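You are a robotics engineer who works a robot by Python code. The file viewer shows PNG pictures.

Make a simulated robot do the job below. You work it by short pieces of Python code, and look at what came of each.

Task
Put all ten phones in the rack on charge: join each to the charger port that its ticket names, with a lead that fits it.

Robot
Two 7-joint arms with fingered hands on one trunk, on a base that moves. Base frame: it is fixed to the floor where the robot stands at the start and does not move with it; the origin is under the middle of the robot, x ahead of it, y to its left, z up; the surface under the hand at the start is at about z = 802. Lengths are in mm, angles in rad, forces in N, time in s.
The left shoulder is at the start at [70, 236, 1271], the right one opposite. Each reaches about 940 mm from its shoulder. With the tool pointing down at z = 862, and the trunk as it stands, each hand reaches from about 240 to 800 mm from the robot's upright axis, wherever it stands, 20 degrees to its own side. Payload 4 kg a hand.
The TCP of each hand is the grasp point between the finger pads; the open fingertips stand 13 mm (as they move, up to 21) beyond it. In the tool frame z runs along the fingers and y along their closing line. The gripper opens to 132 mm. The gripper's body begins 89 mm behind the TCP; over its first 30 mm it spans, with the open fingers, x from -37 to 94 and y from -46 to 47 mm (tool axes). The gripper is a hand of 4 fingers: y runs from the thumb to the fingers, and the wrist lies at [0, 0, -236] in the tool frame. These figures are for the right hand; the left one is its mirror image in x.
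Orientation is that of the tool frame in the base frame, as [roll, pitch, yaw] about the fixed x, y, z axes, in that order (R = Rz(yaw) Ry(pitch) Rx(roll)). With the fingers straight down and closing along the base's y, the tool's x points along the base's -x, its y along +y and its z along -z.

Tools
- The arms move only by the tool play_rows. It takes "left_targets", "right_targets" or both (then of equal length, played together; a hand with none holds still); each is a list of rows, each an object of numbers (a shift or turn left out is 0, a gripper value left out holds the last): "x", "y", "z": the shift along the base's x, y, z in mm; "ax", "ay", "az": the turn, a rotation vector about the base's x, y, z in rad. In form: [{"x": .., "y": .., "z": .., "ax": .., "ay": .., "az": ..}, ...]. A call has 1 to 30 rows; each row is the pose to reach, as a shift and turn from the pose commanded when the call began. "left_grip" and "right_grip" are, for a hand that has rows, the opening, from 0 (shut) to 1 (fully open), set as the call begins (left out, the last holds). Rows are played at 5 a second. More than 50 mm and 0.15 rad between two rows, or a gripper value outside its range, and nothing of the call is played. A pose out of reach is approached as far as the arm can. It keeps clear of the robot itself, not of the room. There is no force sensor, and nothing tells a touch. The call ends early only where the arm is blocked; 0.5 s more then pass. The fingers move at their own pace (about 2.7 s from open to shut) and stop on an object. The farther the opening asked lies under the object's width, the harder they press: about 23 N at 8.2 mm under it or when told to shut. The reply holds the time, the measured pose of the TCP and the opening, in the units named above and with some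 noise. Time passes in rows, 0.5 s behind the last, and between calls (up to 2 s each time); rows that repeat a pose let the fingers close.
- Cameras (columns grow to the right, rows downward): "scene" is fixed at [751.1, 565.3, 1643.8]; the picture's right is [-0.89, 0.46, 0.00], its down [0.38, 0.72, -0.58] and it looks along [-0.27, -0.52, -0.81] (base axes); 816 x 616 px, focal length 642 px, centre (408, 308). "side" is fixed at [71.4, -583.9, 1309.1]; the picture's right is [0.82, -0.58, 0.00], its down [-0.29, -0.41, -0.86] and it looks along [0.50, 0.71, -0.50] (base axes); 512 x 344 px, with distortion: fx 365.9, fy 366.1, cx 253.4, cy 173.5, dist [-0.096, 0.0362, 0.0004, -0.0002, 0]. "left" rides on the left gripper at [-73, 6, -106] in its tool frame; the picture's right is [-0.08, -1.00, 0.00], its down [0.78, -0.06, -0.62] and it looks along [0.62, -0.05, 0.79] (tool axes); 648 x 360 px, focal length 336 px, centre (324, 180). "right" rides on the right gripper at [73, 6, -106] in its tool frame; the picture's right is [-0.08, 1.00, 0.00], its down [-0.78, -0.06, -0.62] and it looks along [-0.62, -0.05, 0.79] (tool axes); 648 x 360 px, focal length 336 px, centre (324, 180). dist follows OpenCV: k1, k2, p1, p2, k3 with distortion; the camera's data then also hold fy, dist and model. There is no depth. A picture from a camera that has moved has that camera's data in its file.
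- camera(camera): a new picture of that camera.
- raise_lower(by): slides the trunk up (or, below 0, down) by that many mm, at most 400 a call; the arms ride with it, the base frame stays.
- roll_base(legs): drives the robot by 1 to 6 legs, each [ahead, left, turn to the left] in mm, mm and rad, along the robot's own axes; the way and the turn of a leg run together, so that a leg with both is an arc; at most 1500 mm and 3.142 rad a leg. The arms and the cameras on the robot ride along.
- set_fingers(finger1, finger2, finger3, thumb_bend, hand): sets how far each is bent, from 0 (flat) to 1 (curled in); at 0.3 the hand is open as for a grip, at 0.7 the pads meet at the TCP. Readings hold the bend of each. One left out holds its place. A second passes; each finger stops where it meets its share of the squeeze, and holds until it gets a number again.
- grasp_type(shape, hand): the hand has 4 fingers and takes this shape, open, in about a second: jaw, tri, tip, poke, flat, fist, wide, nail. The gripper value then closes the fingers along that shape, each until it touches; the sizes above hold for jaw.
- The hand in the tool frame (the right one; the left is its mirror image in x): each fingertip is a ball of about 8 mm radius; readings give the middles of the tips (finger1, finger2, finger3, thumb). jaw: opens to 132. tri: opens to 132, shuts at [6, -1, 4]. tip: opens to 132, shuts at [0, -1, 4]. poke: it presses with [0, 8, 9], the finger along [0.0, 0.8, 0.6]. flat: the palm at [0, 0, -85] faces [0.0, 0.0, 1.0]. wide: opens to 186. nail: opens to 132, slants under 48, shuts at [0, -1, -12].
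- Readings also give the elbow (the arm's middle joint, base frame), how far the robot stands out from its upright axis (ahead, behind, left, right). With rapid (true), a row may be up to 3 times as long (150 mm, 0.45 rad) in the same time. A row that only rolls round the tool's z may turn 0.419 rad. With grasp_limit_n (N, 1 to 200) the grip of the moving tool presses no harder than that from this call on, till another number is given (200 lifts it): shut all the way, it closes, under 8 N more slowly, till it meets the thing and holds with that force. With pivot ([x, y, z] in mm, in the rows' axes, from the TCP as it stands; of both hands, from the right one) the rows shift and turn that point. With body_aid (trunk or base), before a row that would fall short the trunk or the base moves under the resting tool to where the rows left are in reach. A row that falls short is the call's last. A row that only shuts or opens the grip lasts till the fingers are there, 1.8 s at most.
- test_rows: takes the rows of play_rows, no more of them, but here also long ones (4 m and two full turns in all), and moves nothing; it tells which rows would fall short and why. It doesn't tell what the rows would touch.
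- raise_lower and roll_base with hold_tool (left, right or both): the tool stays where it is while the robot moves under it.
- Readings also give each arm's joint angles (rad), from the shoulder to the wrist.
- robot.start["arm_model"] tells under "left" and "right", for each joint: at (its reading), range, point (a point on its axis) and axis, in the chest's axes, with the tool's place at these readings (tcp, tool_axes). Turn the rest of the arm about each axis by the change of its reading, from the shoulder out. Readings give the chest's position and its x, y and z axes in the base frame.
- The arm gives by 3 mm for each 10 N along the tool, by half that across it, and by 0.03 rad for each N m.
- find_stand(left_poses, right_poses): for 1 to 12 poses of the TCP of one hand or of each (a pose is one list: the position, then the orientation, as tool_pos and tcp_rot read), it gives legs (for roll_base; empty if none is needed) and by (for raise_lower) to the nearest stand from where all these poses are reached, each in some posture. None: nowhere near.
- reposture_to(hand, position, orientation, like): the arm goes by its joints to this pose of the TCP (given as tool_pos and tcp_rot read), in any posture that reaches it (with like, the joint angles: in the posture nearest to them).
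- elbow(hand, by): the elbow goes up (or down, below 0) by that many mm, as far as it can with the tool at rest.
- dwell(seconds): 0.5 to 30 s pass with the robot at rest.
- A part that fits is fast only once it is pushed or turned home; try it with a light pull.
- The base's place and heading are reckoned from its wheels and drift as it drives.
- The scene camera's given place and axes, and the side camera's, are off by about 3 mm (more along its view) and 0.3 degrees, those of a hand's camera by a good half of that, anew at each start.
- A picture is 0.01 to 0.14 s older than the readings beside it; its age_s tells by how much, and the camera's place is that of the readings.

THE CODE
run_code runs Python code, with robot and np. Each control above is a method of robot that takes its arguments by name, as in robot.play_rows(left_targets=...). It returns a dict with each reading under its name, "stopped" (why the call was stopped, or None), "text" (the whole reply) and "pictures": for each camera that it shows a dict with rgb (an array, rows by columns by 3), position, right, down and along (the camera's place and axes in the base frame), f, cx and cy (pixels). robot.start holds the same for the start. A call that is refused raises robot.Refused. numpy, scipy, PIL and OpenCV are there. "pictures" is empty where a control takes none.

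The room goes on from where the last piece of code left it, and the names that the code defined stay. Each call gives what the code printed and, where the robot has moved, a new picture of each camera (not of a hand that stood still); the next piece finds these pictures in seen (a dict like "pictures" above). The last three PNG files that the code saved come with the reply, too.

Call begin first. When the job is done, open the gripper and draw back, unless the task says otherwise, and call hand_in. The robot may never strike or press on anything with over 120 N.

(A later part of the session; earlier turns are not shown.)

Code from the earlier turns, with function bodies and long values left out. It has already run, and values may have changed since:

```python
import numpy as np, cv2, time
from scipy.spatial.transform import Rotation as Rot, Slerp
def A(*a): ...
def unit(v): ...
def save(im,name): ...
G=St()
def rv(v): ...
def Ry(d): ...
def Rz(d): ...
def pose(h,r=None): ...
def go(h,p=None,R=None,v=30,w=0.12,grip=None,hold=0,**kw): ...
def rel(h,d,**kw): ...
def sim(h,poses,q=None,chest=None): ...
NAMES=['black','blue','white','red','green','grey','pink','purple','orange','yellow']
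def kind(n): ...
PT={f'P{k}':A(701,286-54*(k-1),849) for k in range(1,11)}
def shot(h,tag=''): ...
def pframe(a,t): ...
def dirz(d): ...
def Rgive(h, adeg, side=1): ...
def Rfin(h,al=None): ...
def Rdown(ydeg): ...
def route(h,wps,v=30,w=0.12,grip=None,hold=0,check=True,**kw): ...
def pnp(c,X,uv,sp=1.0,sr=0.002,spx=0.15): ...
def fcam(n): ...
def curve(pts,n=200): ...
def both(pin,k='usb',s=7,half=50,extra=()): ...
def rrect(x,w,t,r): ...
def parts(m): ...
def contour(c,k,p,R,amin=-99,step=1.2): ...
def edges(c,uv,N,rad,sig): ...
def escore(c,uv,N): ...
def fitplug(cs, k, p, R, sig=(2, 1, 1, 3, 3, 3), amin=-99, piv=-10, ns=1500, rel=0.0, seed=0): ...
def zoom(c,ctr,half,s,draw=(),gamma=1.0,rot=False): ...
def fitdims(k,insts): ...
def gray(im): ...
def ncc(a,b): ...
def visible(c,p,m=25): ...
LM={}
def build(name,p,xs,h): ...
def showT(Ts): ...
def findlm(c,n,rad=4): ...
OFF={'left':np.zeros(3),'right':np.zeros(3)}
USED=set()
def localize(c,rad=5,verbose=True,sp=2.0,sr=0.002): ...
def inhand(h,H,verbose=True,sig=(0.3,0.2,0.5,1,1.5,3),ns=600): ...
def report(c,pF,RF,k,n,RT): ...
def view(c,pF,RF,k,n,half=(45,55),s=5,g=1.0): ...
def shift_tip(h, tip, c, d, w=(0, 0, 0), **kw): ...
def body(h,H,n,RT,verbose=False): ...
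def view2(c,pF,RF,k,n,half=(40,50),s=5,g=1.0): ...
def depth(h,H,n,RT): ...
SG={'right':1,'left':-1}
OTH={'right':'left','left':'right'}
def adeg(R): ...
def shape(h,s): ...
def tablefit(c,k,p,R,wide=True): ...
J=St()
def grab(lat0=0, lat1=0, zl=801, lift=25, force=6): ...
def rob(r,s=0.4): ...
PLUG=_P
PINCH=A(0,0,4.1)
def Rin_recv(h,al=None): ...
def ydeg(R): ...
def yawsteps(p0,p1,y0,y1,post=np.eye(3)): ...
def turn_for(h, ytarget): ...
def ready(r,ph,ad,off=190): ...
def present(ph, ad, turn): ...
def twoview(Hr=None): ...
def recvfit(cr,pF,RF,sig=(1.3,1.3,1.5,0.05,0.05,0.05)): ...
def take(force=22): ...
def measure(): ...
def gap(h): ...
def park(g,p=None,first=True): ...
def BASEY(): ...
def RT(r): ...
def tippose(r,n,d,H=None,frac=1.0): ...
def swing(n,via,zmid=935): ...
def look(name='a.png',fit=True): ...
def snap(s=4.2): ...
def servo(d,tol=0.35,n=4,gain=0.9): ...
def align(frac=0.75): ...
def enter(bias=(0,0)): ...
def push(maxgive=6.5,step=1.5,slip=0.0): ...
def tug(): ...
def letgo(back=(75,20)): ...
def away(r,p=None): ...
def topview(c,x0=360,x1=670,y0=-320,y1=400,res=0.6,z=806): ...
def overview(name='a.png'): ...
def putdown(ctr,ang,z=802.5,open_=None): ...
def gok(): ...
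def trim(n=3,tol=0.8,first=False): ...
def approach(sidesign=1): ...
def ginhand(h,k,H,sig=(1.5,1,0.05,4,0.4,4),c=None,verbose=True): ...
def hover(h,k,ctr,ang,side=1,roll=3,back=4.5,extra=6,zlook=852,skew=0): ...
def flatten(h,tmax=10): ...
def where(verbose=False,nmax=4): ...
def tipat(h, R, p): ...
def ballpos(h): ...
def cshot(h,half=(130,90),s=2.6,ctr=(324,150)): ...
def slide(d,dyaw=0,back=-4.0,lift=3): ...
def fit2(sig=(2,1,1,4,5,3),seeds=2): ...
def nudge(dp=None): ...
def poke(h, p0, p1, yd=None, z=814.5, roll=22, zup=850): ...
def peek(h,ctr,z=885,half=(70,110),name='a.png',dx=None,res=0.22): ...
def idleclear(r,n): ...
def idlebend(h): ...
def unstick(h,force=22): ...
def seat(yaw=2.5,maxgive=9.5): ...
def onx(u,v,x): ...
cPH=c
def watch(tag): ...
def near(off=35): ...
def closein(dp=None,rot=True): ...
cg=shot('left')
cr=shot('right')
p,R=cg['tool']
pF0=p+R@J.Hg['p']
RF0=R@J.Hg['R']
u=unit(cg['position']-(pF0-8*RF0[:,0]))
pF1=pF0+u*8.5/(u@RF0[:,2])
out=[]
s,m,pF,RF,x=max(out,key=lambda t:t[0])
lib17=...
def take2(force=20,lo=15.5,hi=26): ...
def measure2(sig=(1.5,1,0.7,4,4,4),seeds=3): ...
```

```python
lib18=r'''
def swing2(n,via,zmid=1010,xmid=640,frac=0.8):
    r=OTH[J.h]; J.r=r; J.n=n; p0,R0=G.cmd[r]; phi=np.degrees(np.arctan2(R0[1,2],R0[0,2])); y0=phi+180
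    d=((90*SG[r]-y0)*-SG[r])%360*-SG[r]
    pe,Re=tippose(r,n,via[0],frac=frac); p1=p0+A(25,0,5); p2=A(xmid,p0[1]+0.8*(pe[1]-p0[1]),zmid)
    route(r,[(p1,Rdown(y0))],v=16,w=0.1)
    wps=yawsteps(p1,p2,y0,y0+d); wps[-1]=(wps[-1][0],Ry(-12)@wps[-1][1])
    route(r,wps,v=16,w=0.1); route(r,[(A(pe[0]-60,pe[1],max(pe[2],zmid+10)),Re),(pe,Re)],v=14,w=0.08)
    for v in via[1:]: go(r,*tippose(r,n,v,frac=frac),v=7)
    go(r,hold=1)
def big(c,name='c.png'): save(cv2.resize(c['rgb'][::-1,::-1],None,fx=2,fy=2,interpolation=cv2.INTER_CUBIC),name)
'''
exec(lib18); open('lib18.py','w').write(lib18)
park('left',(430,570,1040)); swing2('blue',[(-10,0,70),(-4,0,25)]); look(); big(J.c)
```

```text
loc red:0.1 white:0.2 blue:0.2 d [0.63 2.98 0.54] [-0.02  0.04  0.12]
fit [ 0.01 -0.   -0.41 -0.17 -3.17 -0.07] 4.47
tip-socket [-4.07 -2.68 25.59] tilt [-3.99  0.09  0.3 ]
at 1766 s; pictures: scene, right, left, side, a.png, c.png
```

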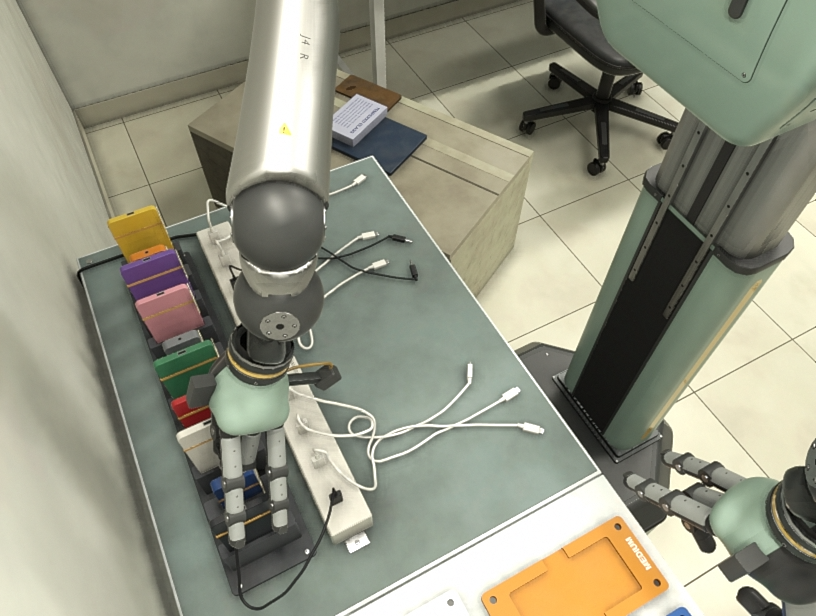

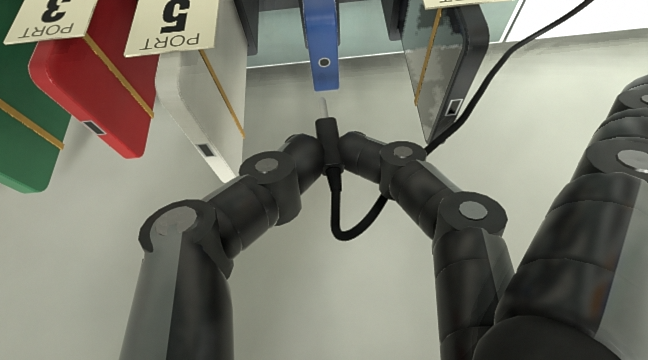

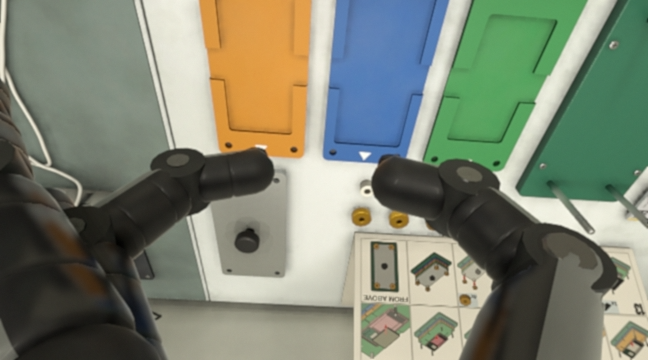

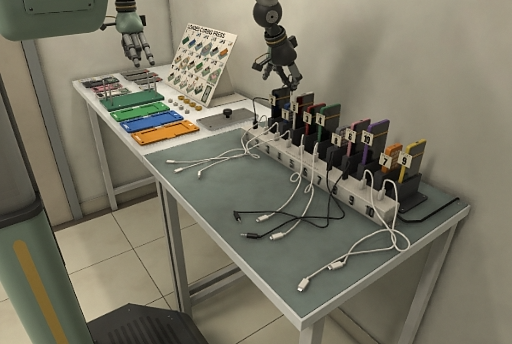

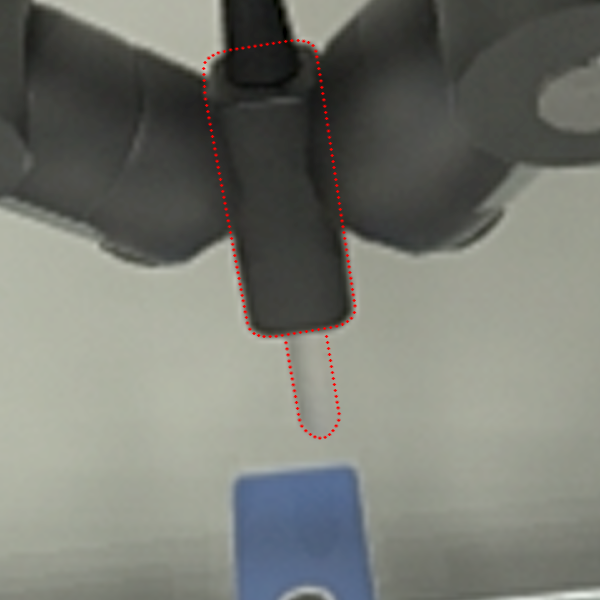

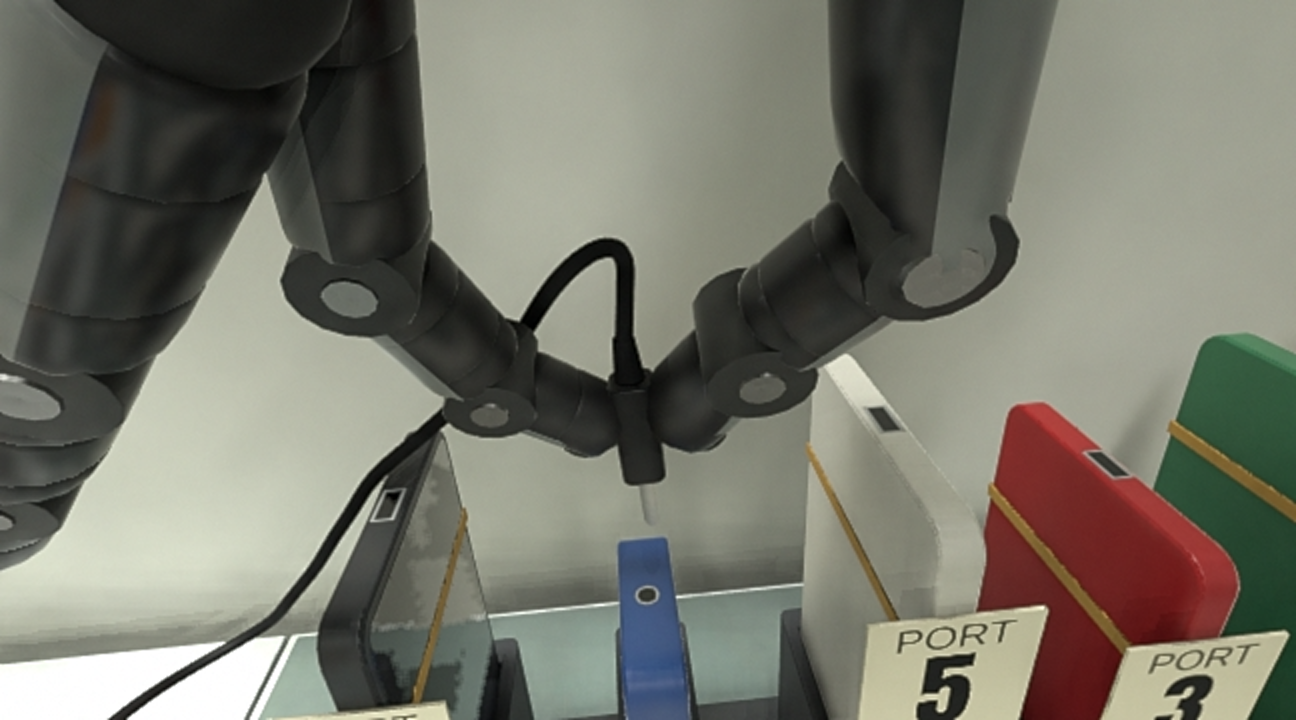

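```python
print({n:(LM['T'+n]['p'].round(0).tolist(),LM['T'+n]['h']) for n in NAMES})
lib18+=r'''
def handpts(h,bend=None,opn=0):
    # spheres (tool frame) of the tip pinch; opn widens each side
    S=[]; sg=SG[h]
    def seg(a,b,r,tag):
        a=A(a);b=A(b)
        for t in np.linspace(0,1,7): S.append((a+(b-a)*t,r,tag))
    o=opn
    seg((0,-10.5-o,4),(0,-21-o*.85,-16),9,'thumb'); seg((0,-21-o*.85,-16),(0,-42-o*.6,-40),10,'thumb'); seg((-6,-42-o*.6,-40),(6,-42-o*.6,-40),11,'thumb'); seg((0,-42-o*.6,-40),(0,-30,-95),11,'thumb')
    seg((0,10+o,5),(0,24+o*.85,-13),8.5,'f2'); seg((0,24+o*.85,-13),(0,37.5+o*.6,-42),9,'f2'); seg((0,37.5+o*.6,-42),(0,33,-95),10,'f2')
    F=G.last[h+'_fingertips']
    for i,tag in((0,'f1'),(2,'f3')):
        t=A(F[i]) if bend is None else A(F[i][0],103.5-112*bend,-13+95*bend-90*bend**2); k=A(t[0],33,-95); m=(t+k)/2; b=(103.5-t[1])/112; m+=A(0,.75,.66)*b*45
        seg(t,m,9.5,tag); seg(m,k,10,tag)
    seg((73*sg,6,-106),(78*sg,6,-120),17,'cam')
    return S
def clear(h,p,R,n,bend=None,opn=0,seated=()):
    S=handpts(h,bend,opn); X=np.array([p+R@s[0] for s in S]); rr=np.array([s[1] for s in S]); out=[]
    B=[]
    for m in NAMES:
        q=PT[m]; w,t=(25,7.5) if kind(m)=='round' else (38,5)
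        B.append((m,A(q[0]-w,q[1]-t,800),A(q[0]+w,q[1]+t,q[2]))); L=LM['T'+m]['p']; B.append(('T'+m,L-A(1,18,18),L+A(1,18,18)))
        if m in USED or m in seated: B.append(('plug_'+m,q+A(-6,-4.5,0),q+A(6,4.5,32)))
    B.append(('wall',A(928,-900,0),A(1000,900,2000)))
    for nm,lo,hi in B:
        d=np.linalg.norm(np.maximum(0,np.maximum(lo-X,X-hi)),axis=1)-rr; j=d.argmin(); out.append((round(float(d[j]),1),nm,S[j][2]))
    return sorted(out)[:3]
def tippose2(r,n,d,psi=0,frac=0.8,H=None):
    H=H or J.H; p,R=tippose(r,n,d,H,frac); tip=H['p']+PLUG[H['k']]['tl']*H['R'][:,0]; R=Rz(psi)@R
    return PT[n]-OFF[r]+A(d)-R@tip,R
'''
exec(lib18); open('lib18.py','w').write(lib18)
J.H=J.Hn
for psi in (0,-15,-25,-35):
    p,R=tippose2('right','blue',(0,0,-14),psi); print(psi,clear('right',p+OFF['right'],R,'blue'),clear('right',p+OFF['right'],R,'blue',opn=8)[0], sim('right',[(p,R)])[0])
```

```text
{'black': ([760.0, 289.0, 923.0], (13, 12)), 'blue': ([772.0, 235.0, 889.0], (13, 12)), 'white': ([759.0, 181.0, 935.0], (13, 12)), 'red': ([762.0, 127.0, 917.0], (13, 12)), 'green': ([760.0, 72.0, 931.0], (13, 12)), 'grey': ([772.0, 18.0, 884.0], (13, 12)), 'pink': ([761.0, -36.0, 923.0], (13, 12)), 'purple': ([758.0, -90.0, 937.0], (13, 12)), 'orange': ([770.0, -144.0, 893.0], (13, 12)), 'yellow': ([761.0, -198.0, 925.0], (13, 12))}
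0 [(-4.4, 'white', 'thumb'), (6.7, 'blue', 'thumb'), (11.3, 'black', 'f1')] (-5.9, 'white', 'thumb') (np.float64(0.0), [1.46, -0.06, -2.03, 1.03, -0.87, -0.25, 1.17])
-15 [(2.0, 'white', 'thumb'), (6.5, 'blue', 'thumb'), (9.6, 'Twhite', 'thumb')] (-2.1, 'white', 'thumb') (np.float64(0.0), [1.42, -0.17, -1.99, 0.88, -1.0, -0.29, 1.38])
-25 [(6.4, 'blue', 'thumb'), (6.4, 'white', 'thumb'), (9.7, 'Twhite', 'thumb')] (2.9, 'white', 'thumb') (np.float64(0.0), [1.39, -0.26, -1.97, 0.72, -1.09, -0.3, 1.5])
-35 [(6.3, 'blue', 'thumb'), (10.6, 'black', 'f2'), (11.7, 'white', 'thumb')] (6.7, 'black', 'f2') (np.float64(0.001), [1.33, -0.38, -1.9, 0.44, -1.15, -0.33, 1.51])
at 1766 s; pictures: none, as the robot has not moved
```

```python
lib18+=r'''
J.psi=0
def RT(r): return Rz(J.psi)@pframe([0,0,-1],[0,-SG[r],0])
def RT0(r): return pframe([0,0,-1],[0,-SG[r],0])
def handR(r,H=None,frac=0.8):
    H=H or J.H; R=RT0(r)@H['R'].T; R0=Rfin(r); w=Rot.from_matrix(R@R0.T).as_rotvec(); w[0]*=frac
    if H['k']=='pin': w[2]=0
    return Rz(J.psi)@rv(w)@R0
def tippose(r,n,d,H=None,frac=0.8):
    H=H or J.H; R=handR(r,H,frac); tip=H['p']+PLUG[H['k']]['tl']*H['R'][:,0]
    return PT[n]-OFF[r]+A(d)-R@tip,R
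def align(frac=0.8,h=6,name=None):
    r=J.r; J.H=J.Hn; where(); Rw=handR(r,frac=frac)
    rot=np.degrees(Rot.from_matrix(Rw@J.c['loc'][1].T).as_rotvec())
    shift_tip(r,J.tip,J.c,A(0,0,h)-J.e,rot,v=4,w=0.03,hold=2)
    im=look(name); J.H=J.Hn; where(); J.ims=[snap()]
'''
exec(lib18); open('lib18.py','w').write(lib18)
OFF['right']=A(0.6,3.0,0.5); J.psi=-25
route('right',[tippose('right','blue',(-2,0,25)),tippose('right','blue',(0,0,9))],v=5,w=0.05,hold=2); look(); big(J.c)
```

```text
loc green:0.2 blue:0.1 Twhite:0.1 Tred:0.1 d [-0.25  3.6  -0.07] [0.04 0.05 0.17]
fit [ 0.01 -0.   -0.01 -0.08  0.12 -0.04] 4.52
tip-socket [-0.53 -1.17  8.08] tilt [-1.15  0.49  0.65]
at 1769 s; pictures: scene, right, side, a.png, c.png
```

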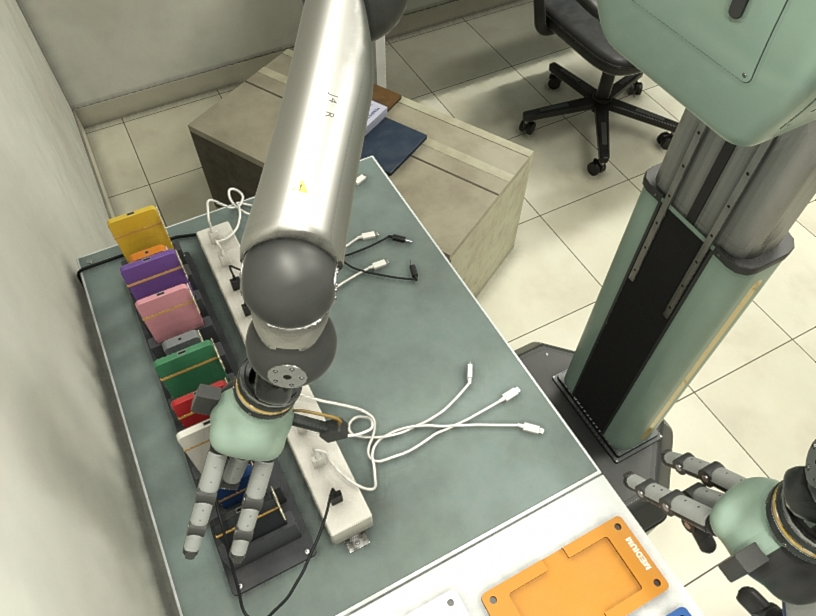

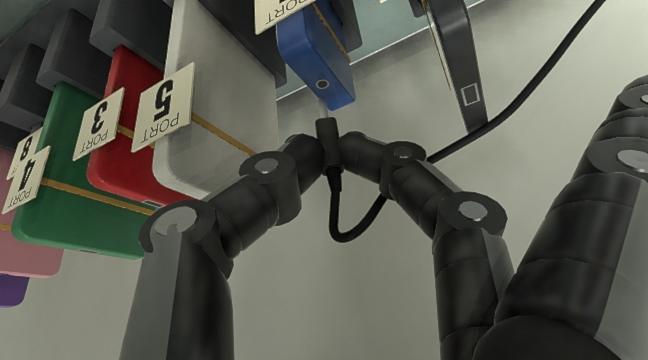

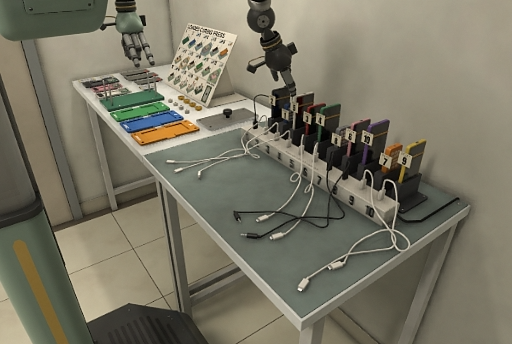

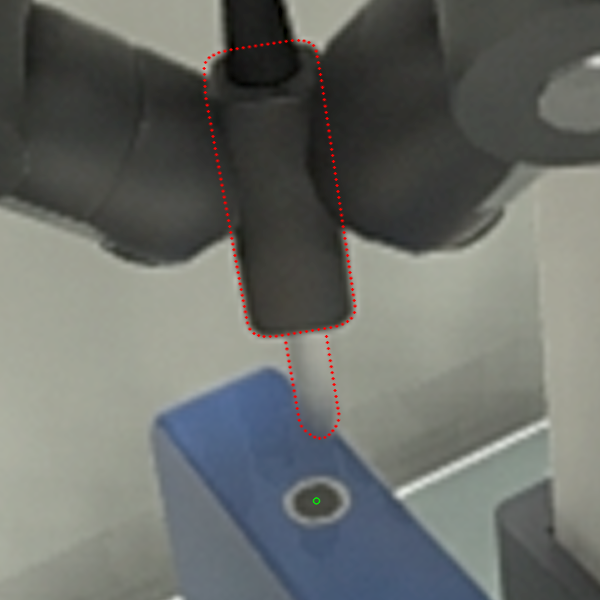

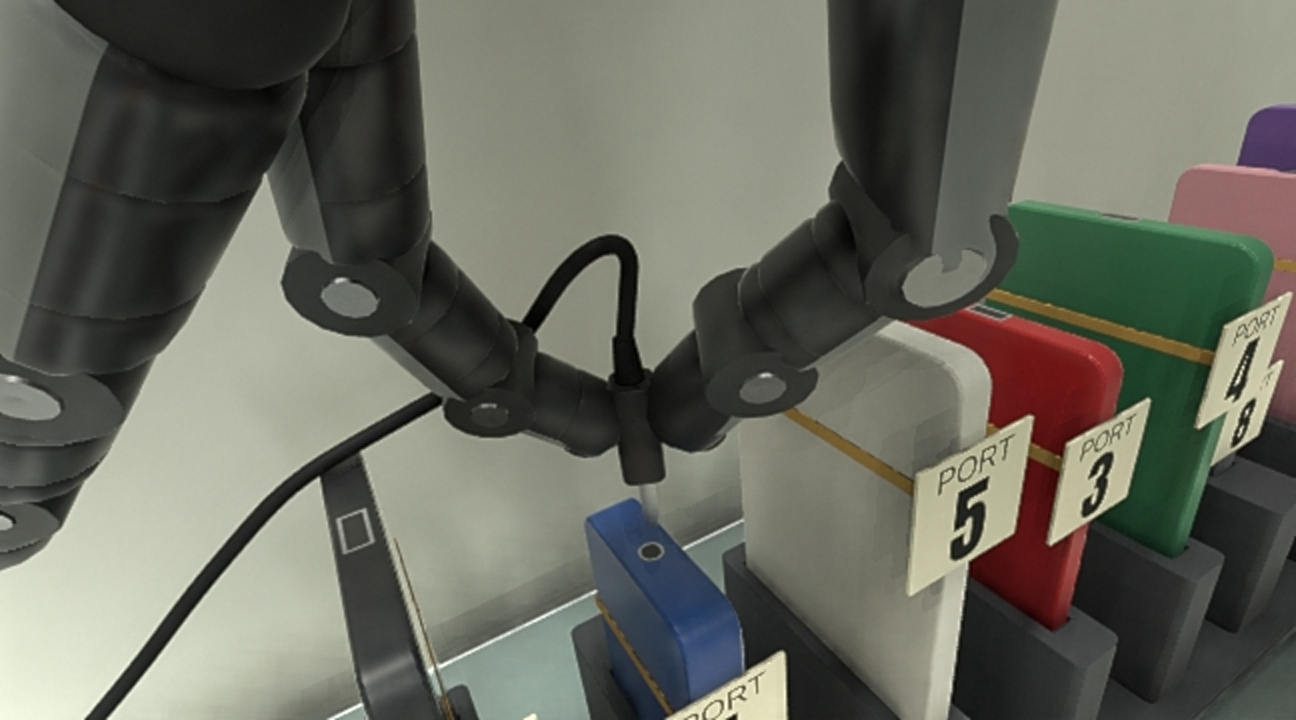

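```python
BLK=[cPH,J.c]
lib18+=r'''
def enter2(bias=(0,0),deep=-2.5):
    r=J.r; b=A(*bias,0)
    servo(A(0,0,2.5)+b,tol=0.3); J.b0=J.lag.copy(); J.ims.append(snap())
    servo(A(0,0,0.3)+b,n=2,tol=0.3); J.ims.append(snap())
    for i in range(2):
        rel(r,A(0.6*(b[0]-J.e[0]),0.6*(b[1]-J.e[1]),(deep-0.3)/2),v=1,hold=2); where(); print('in ',J.e,'give',J.lag-J.b0,'n',J.c['n']); J.ims.append(snap())
    save(np.hstack(J.ims[-5:]),'a.png')
'''
exec(lib18); open('lib18.py','w').write(lib18)
align(frac=0.85); BLK.append(J.c); enter2()
```

```text
loc red:0.2 blue:0.2 Twhite:0.3 d [ 0.3   2.9  -0.01] [ 0.01 -0.06  0.12]
fit [ 0.01 -0.   -0.05 -0.1  -0.48  0.26] 4.79
tip-socket [ 0.35 -0.69  7.44] tilt [-1.32 -0.23  0.7 ]
at [ 0.49 -0.8   2.05] lag [ 0.63  1.89 -0.68] n 2
at [-0.54  0.24  0.87] lag [-0.35  2.28  0.28] n 2
in  [-0.2  -0.4  -0.21] give [-0.96 -0.1   1.27] n 2
in  [ 0.56  0.65 -2.38] give [-0.31  0.71  0.5 ] n 2
at 1779 s; pictures: scene, right, side, a.png
```

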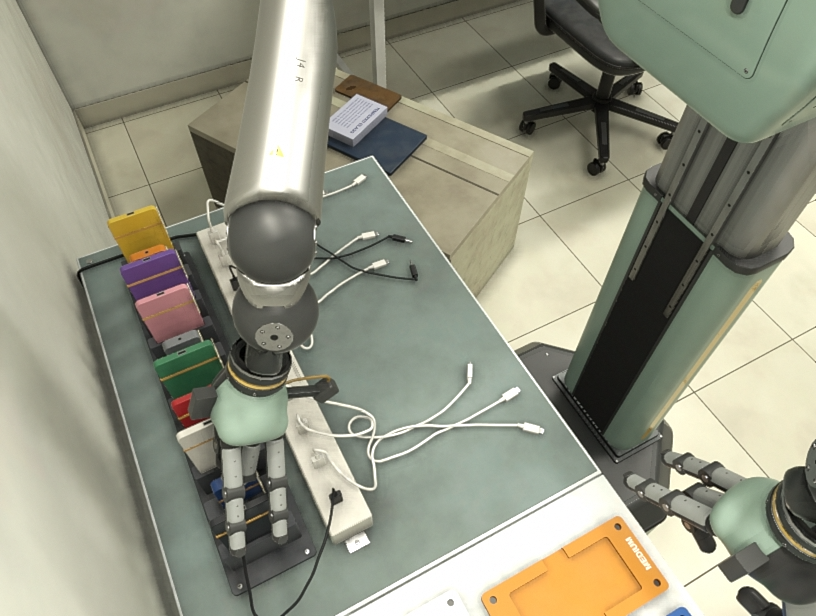

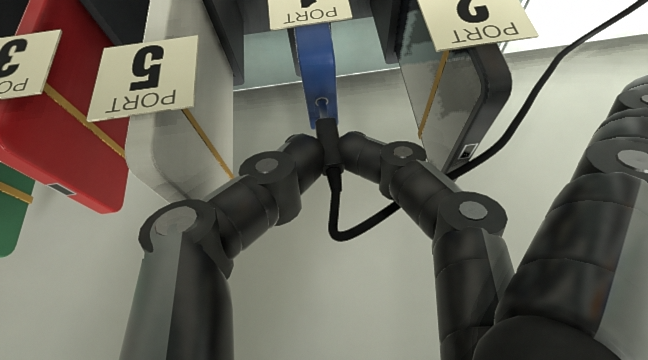

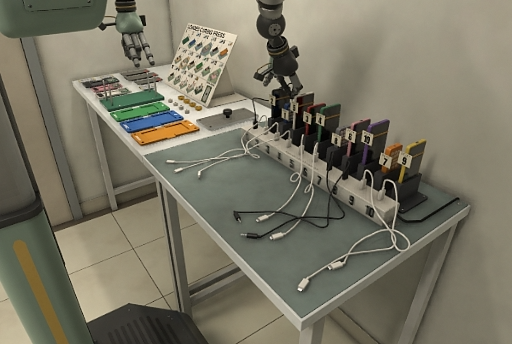

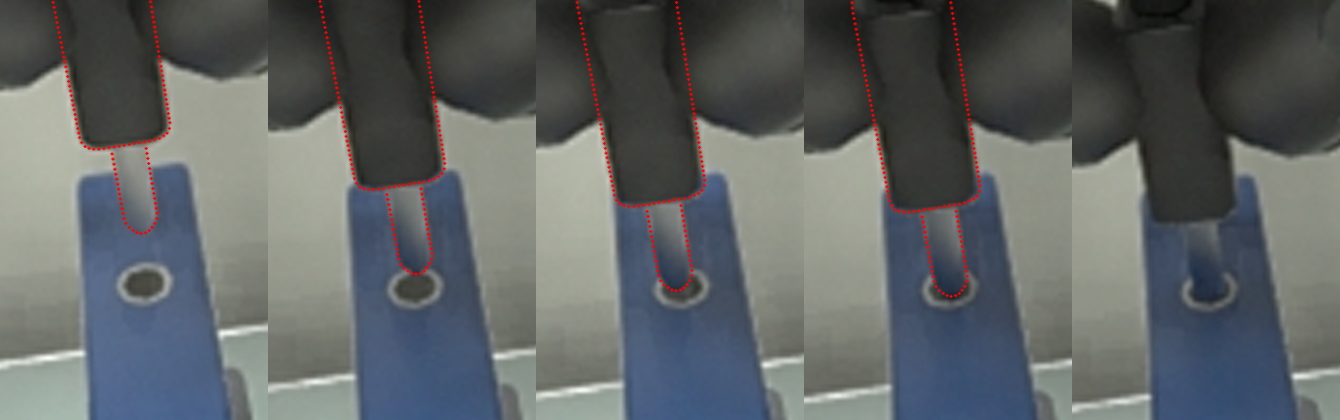

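```python
lib18=lib18.replace('\nJ.psi=0\n','\n'); open('lib18.py','w').write(lib18)
rel('right',(0,0,7),v=2,hold=1); J.psi=-25; look(None); align(frac=0.85); BLK.append(J.c); enter2(bias=(-0.1,0.2))
print(clear('right',*J.c['loc'],'blue'), J.psi)
```

```text
loc red:0.2 blue:0.2 Twhite:0.2 d [0.24 2.83 0.7 ] [ 0.03 -0.04  0.21]
fit [ 0.01 -0.   -0.   -0.16  0.01  0.03] 4.8
tip-socket [0.43 0.24 4.85] tilt [-1.37  0.01 25.81]
loc green:0.2 blue:0.1 Twhite:0.1 Tred:0.2 d [0.71 2.9  0.21] [0.05 0.08 0.16]
fit [ 0.01 -0.    0.   -0.1  -0.06 -0.45] 4.52
tip-socket [-0.   -0.89  5.95] tilt [-0.62  0.78  0.84]
at [-0.08  0.31  2.71] lag [ 0.38  1.49 -0.04] n 3
at [0.21 0.71 0.04] lag [0.68 2.1  0.05] n 3
in  [ 0.    0.4  -1.16] give [0.24 0.63 0.29] n 3
in  [-0.34  0.9  -2.98] give [-0.05  1.26 -0.14] n 3
[(13.7, 'white', 'thumb'), (15.8, 'black', 'f2'), (17.2, 'blue', 'thumb')] -25
at 1790 s; pictures: scene, right, side, a.png
```

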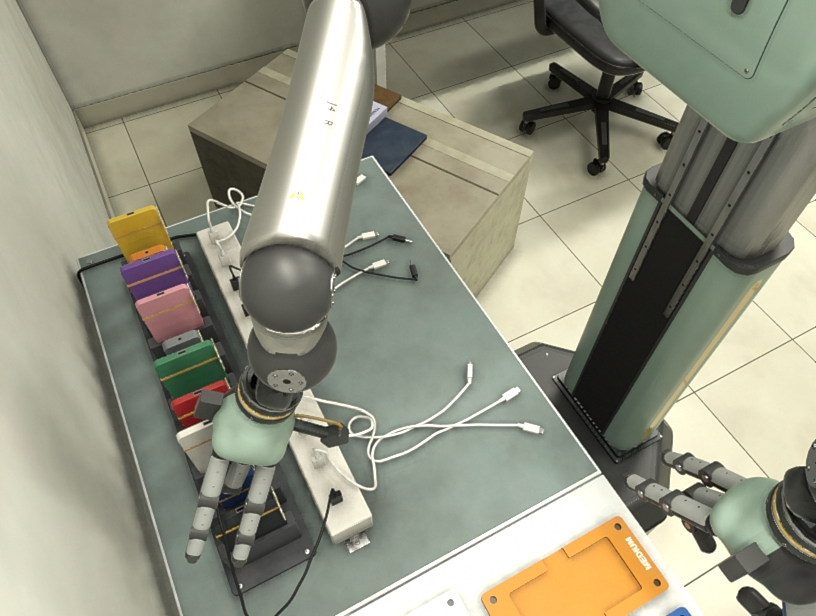

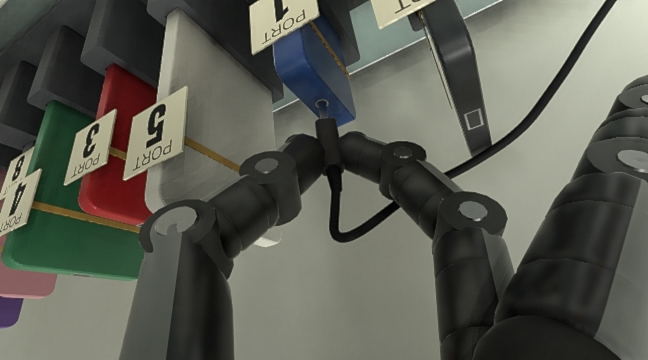

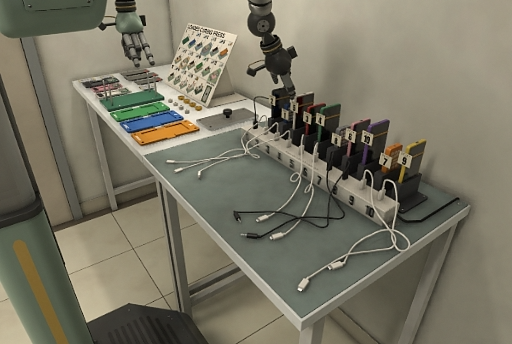

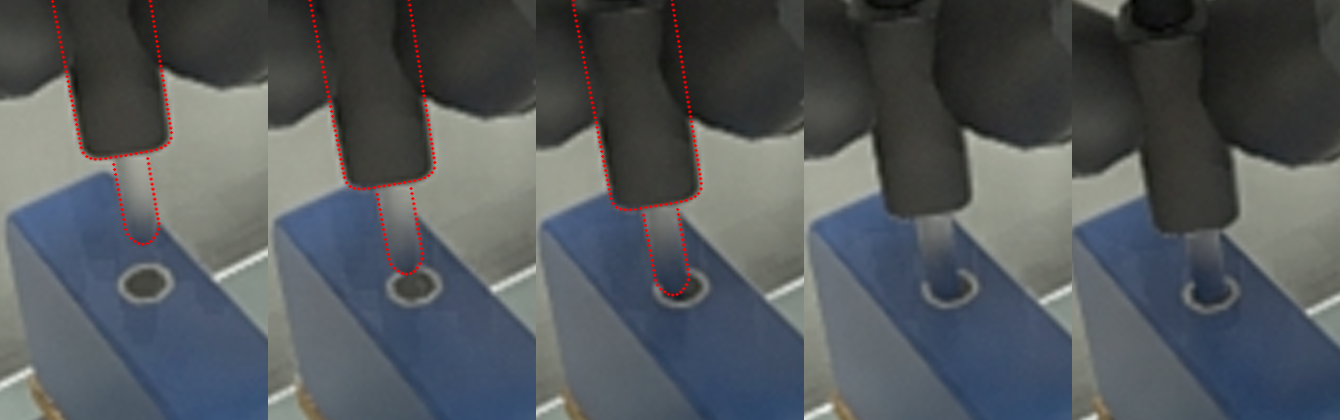

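```python
ok=push(maxgive=7.5); print(ok); big(J.c)
```

```text
push [-0.03  0.48 -3.8 ] give 0.5
push [-0.45  0.39 -5.25] give 0.6
push [ 0.12 -0.17 -5.46] give 1.9
push [-0.12  0.61 -8.23] give 0.6
push [-0.71  0.16 -8.75] give 1.6
push [ 0.28 -0.11 -9.28] give 2.6
push [  0.1   -0.15 -10.38] give 3.0
push [  0.25   0.13 -11.53] give 3.3
push [  0.29   0.18 -14.41] give 1.9
push [  0.71  -0.14 -15.31] give 2.5
push [  0.63  -0.12 -15.89] give 3.4
push [  0.2    0.09 -15.92] give 4.9
relaxed [ -0.84  -0.83 -15.24] give [-0.44  0.13  0.68]
True
at 1802 s; pictures: scene, right, side, b.png, c.png
```

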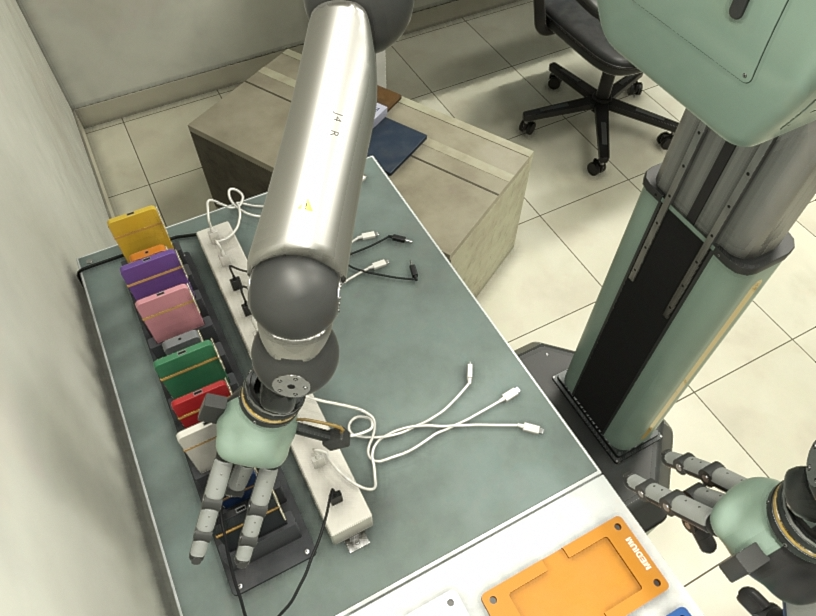

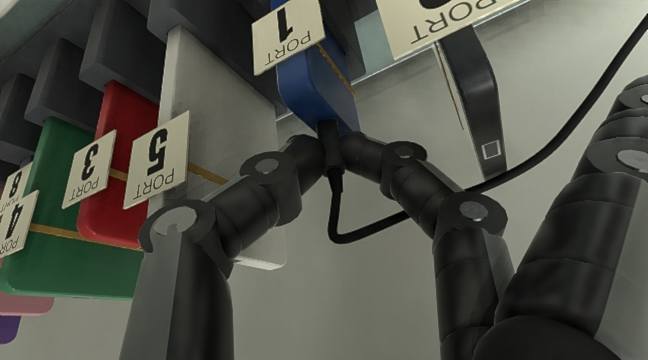

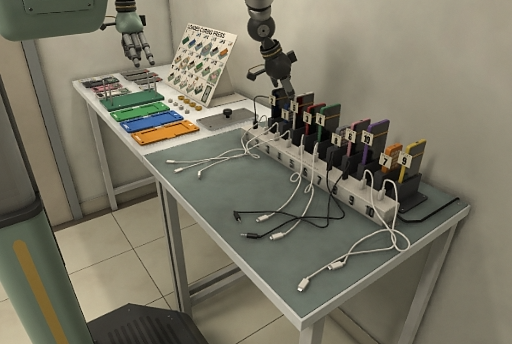

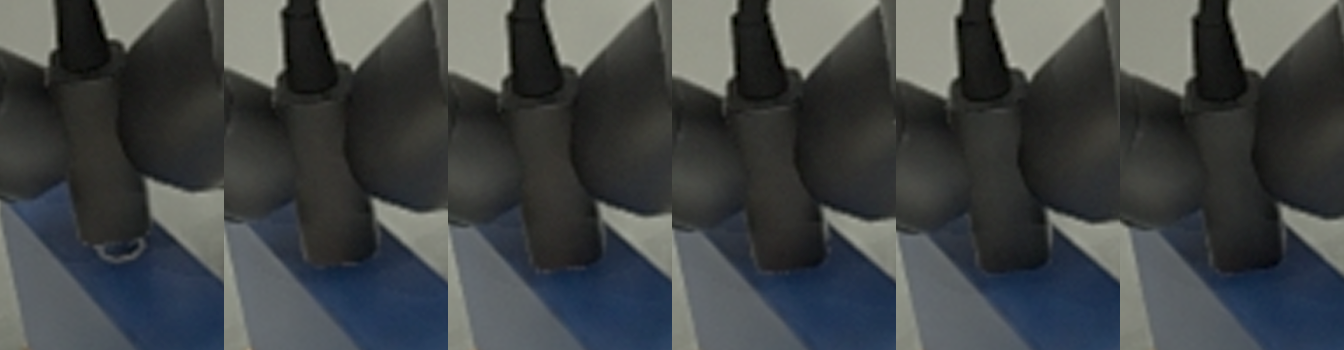

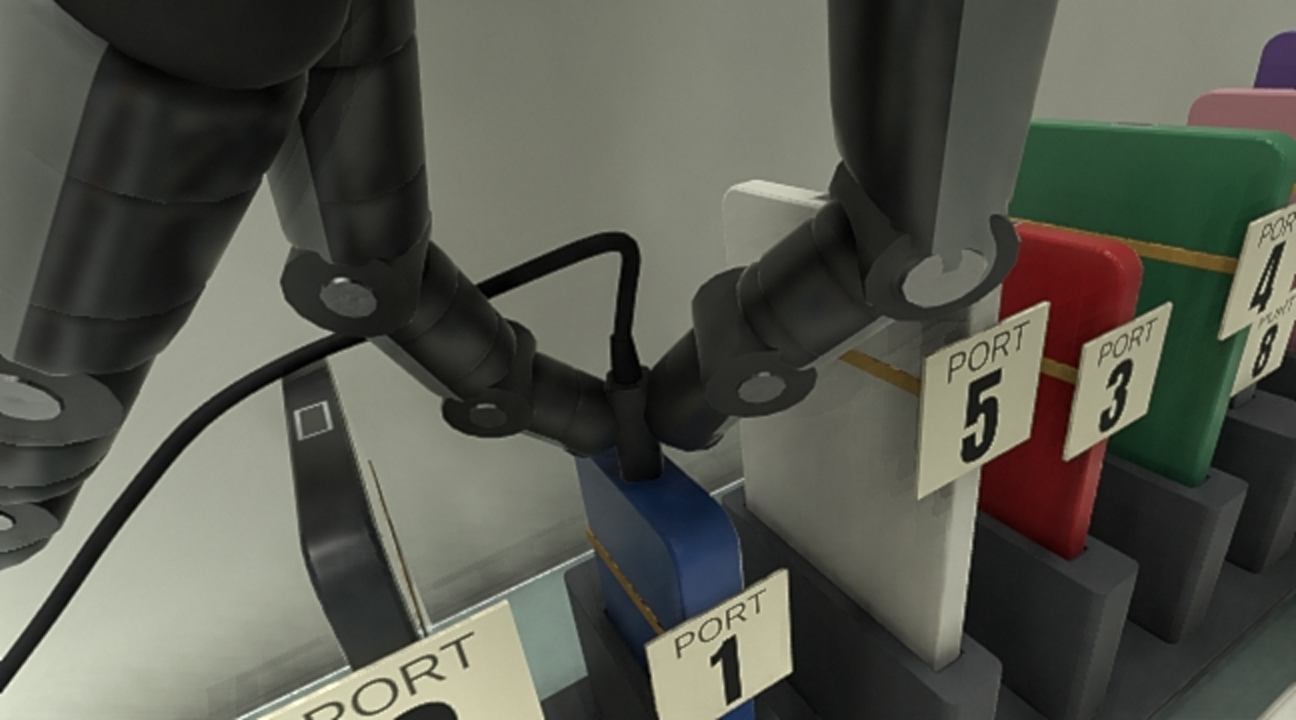

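```python
lib18+=r'''
def letgo2(g=0.13):
    r=J.r; go(r,grip=g,hold=4); z_=G.cmd[r][1][:,2]
    rel(r,-z_*26,v=6,hold=1); c=localize(shot(r),verbose=False); k=J.k
    im=zoom(c,PT[J.n]+A(0,0,10),(50,45),6,[('plug',k+'_b',PT[J.n],RT(r))],rot=True,gamma=0.75); im2=zoom(c,PT[J.n]+A(0,0,10),(50,45),6,rot=True,gamma=0.75)
    USED.add(J.n); save(np.hstack([im,im2]),'c.png'); rel(r,-z_*50,v=10); rel(r,A(-30,0,25),v=12,hold=1)
def away2(r,p):
    p0,R0=G.cmd[r]; route(r,[(A(640,p0[1],max(p0[2],1050)),R0),(A(p),Rdown(90*SG[r]))],v=30)
'''
exec(lib18); open('lib18.py','w').write(lib18)
if tug()<1.2:
    letgo2(); c=localize(shot('right')); BLK.append(c); big(c,'b.png'); away2('right',(480,-40,1040)); overview()
```

```text
tug: rose 1.37 give [-0.73  0.29  0.05]
at 1805 s; pictures: scene, side
```

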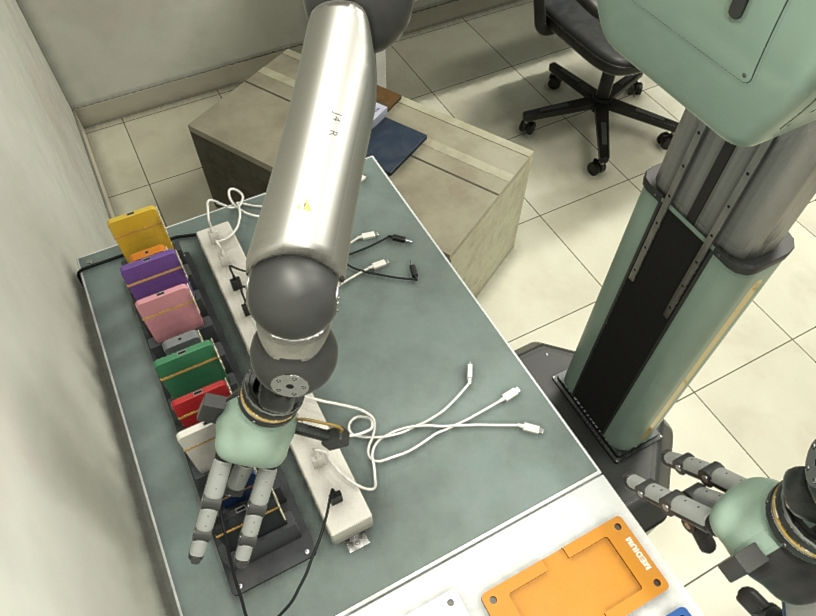

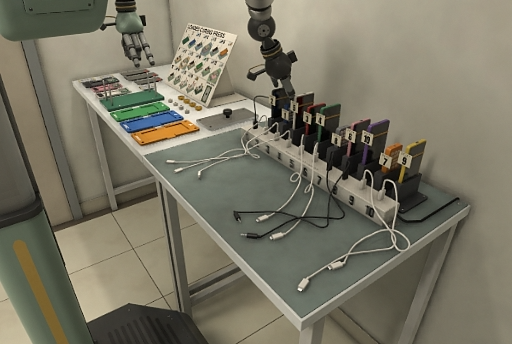

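```python
import glob
import re
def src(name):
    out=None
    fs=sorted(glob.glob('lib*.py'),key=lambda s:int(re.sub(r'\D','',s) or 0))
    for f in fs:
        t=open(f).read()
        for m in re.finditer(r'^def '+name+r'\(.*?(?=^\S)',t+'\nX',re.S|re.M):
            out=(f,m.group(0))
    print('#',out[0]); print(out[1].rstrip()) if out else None
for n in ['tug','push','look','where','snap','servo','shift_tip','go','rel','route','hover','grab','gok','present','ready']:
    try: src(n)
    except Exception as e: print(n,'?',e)
```

```text
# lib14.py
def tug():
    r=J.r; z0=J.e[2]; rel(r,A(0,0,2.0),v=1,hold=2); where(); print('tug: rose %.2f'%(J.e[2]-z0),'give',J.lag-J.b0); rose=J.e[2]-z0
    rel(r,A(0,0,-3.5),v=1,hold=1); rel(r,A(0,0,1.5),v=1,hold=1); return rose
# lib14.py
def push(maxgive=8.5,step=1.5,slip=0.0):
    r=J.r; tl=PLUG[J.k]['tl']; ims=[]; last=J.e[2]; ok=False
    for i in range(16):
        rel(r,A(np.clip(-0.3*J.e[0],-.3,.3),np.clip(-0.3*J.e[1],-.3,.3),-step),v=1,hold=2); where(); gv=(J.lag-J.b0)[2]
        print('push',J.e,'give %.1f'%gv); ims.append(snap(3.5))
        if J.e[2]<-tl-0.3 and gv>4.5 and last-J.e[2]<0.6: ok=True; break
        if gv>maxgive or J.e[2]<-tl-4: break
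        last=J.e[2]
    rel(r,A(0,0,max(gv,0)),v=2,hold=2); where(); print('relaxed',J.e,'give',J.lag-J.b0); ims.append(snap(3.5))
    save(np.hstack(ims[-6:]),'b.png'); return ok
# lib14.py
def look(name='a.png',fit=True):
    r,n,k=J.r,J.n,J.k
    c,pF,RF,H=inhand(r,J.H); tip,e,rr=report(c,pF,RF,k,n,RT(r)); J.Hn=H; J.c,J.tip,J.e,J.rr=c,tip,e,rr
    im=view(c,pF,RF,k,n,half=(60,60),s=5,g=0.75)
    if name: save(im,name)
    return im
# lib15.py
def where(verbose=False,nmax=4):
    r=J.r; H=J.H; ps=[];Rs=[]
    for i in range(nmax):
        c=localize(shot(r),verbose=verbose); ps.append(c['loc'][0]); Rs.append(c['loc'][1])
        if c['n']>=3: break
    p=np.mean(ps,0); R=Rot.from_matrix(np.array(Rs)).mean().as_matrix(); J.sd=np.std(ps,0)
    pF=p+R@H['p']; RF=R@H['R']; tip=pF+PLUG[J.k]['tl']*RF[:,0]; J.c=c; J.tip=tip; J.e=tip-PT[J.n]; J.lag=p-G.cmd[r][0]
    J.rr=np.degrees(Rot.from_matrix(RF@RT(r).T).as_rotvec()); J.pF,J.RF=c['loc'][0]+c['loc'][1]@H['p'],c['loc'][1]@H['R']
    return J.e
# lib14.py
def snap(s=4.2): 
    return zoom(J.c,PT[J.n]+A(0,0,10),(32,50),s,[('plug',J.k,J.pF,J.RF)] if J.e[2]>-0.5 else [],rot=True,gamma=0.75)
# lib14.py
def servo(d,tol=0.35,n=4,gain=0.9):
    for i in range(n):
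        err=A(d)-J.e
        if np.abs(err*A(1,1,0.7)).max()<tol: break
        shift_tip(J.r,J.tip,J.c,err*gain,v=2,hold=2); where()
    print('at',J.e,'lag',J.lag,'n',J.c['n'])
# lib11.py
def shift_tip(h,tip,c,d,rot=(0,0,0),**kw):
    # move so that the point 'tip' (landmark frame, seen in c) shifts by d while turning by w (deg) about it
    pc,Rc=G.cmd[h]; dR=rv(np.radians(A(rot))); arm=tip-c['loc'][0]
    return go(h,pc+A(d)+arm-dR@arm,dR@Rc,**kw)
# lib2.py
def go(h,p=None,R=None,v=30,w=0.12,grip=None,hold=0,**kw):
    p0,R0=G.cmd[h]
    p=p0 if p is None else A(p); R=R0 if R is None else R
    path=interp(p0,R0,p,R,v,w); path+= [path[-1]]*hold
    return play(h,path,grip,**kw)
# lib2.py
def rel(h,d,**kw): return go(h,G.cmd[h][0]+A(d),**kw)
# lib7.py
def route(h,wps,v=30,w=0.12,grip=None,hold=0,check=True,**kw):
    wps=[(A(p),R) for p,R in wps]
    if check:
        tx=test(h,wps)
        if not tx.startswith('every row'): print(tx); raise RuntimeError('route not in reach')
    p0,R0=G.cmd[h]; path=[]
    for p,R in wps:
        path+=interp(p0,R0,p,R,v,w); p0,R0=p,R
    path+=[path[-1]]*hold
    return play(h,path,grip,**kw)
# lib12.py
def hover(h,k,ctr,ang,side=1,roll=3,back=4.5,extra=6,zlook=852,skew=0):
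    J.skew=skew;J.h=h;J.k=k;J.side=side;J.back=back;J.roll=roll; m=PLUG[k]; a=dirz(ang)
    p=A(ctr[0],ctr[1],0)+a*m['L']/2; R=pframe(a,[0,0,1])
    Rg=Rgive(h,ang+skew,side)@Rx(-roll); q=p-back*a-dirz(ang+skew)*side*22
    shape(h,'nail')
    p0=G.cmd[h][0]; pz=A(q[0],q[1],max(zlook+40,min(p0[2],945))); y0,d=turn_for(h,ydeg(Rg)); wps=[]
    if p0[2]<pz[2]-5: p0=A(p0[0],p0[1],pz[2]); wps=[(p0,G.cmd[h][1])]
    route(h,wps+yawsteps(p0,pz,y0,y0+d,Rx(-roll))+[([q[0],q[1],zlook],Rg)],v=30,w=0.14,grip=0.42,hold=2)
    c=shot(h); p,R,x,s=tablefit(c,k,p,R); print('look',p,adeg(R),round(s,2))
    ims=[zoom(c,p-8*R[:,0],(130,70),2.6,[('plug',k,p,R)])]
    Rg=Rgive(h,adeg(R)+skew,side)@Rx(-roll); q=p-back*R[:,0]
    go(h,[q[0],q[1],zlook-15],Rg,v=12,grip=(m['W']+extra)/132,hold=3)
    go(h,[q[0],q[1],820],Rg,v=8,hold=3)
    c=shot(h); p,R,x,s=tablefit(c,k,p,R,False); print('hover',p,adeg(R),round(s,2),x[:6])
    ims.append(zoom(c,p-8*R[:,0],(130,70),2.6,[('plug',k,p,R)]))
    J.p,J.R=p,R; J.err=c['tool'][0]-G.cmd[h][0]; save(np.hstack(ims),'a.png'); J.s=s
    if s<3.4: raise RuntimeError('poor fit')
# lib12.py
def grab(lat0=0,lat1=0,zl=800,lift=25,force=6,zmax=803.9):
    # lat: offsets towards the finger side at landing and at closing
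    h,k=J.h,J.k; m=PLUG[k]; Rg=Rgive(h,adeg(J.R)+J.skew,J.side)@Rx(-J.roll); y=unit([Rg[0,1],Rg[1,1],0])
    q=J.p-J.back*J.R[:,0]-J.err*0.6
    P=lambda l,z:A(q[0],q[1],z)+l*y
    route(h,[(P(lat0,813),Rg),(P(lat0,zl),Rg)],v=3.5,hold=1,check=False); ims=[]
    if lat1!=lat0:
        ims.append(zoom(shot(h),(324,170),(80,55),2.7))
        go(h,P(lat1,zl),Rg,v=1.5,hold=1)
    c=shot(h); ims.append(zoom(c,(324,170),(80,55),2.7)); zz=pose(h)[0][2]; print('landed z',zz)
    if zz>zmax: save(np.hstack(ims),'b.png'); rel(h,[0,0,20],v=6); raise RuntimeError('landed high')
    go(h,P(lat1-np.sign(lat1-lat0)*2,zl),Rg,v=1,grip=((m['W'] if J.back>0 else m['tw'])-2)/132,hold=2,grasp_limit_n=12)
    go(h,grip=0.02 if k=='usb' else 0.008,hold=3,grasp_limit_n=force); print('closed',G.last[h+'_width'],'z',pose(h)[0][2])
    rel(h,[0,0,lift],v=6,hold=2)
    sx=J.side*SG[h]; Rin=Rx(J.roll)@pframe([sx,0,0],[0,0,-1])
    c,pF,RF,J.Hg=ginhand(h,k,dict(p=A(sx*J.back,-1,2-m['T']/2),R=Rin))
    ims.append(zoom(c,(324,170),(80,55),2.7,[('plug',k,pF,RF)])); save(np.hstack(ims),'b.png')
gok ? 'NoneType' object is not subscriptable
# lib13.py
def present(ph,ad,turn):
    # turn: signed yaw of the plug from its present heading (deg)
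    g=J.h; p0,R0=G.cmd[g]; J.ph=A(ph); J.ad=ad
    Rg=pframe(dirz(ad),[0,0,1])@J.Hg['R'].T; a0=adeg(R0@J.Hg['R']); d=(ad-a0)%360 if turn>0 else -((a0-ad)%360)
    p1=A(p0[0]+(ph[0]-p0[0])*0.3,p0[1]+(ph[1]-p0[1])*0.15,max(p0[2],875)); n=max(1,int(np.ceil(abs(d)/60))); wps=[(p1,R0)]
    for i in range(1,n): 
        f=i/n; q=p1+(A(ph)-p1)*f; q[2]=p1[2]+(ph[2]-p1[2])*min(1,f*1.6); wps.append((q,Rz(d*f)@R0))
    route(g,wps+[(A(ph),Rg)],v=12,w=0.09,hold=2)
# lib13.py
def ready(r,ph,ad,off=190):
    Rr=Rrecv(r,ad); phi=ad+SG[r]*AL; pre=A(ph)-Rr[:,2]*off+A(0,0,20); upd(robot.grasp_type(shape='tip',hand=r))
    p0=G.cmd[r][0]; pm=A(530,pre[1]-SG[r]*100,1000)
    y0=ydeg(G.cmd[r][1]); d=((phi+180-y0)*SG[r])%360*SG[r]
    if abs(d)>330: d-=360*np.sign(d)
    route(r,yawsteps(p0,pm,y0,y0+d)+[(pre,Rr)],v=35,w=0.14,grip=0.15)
at 1805 s; pictures: none, as the robot has not moved
```

```python
r='right'
def zz_(s=9,h=(22,34)): return zoom(J.c,PT[J.n]+A(0,0,4),h,s,[],rot=True,gamma=0.7)
ims=[]
def rep(t):
    where(); print(t,J.e,'give',J.lag-J.b0,'n',J.c['n'],'meas',pose(r)[0]-G.cmd[r][0]); ims.append(zz_())
rep('now')
rel(r,A(0,0,-5),v=1,hold=2); rep('push5')
rel(r,A(0,0,5),v=1.5,hold=2); rep('back')
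rel(r,A(0,0,1.5),v=1,hold=2); rep('up1.5')
rel(r,A(0,0,1.5),v=1,hold=2); rep('up3')
save(np.hstack(ims),'a.png')
```

```text
now [ -0.2   -1.77 -15.29] give [ 0.23 -0.74  0.64] n 2 meas [-0.46 -1.43  1.62]
push5 [  0.17  -1.55 -15.99] give [ 0.49 -0.52  4.93] n 2 meas [ 0.14 -1.43  5.12]
back [ -0.74  -0.96 -14.94] give [-0.22  0.02  0.99] n 2 meas [ 0.64 -1.43  0.42]
up1.5 [ -0.68  -0.11 -13.77] give [-0.16  0.86  0.66] n 2 meas [-0.06 -0.93  1.62]
up3 [ -1.1   -0.01 -12.46] give [-0.59  0.97  0.47] n 2 meas [-0.46 -0.53 -0.08]
at 1810 s; pictures: scene, side, a.png
```

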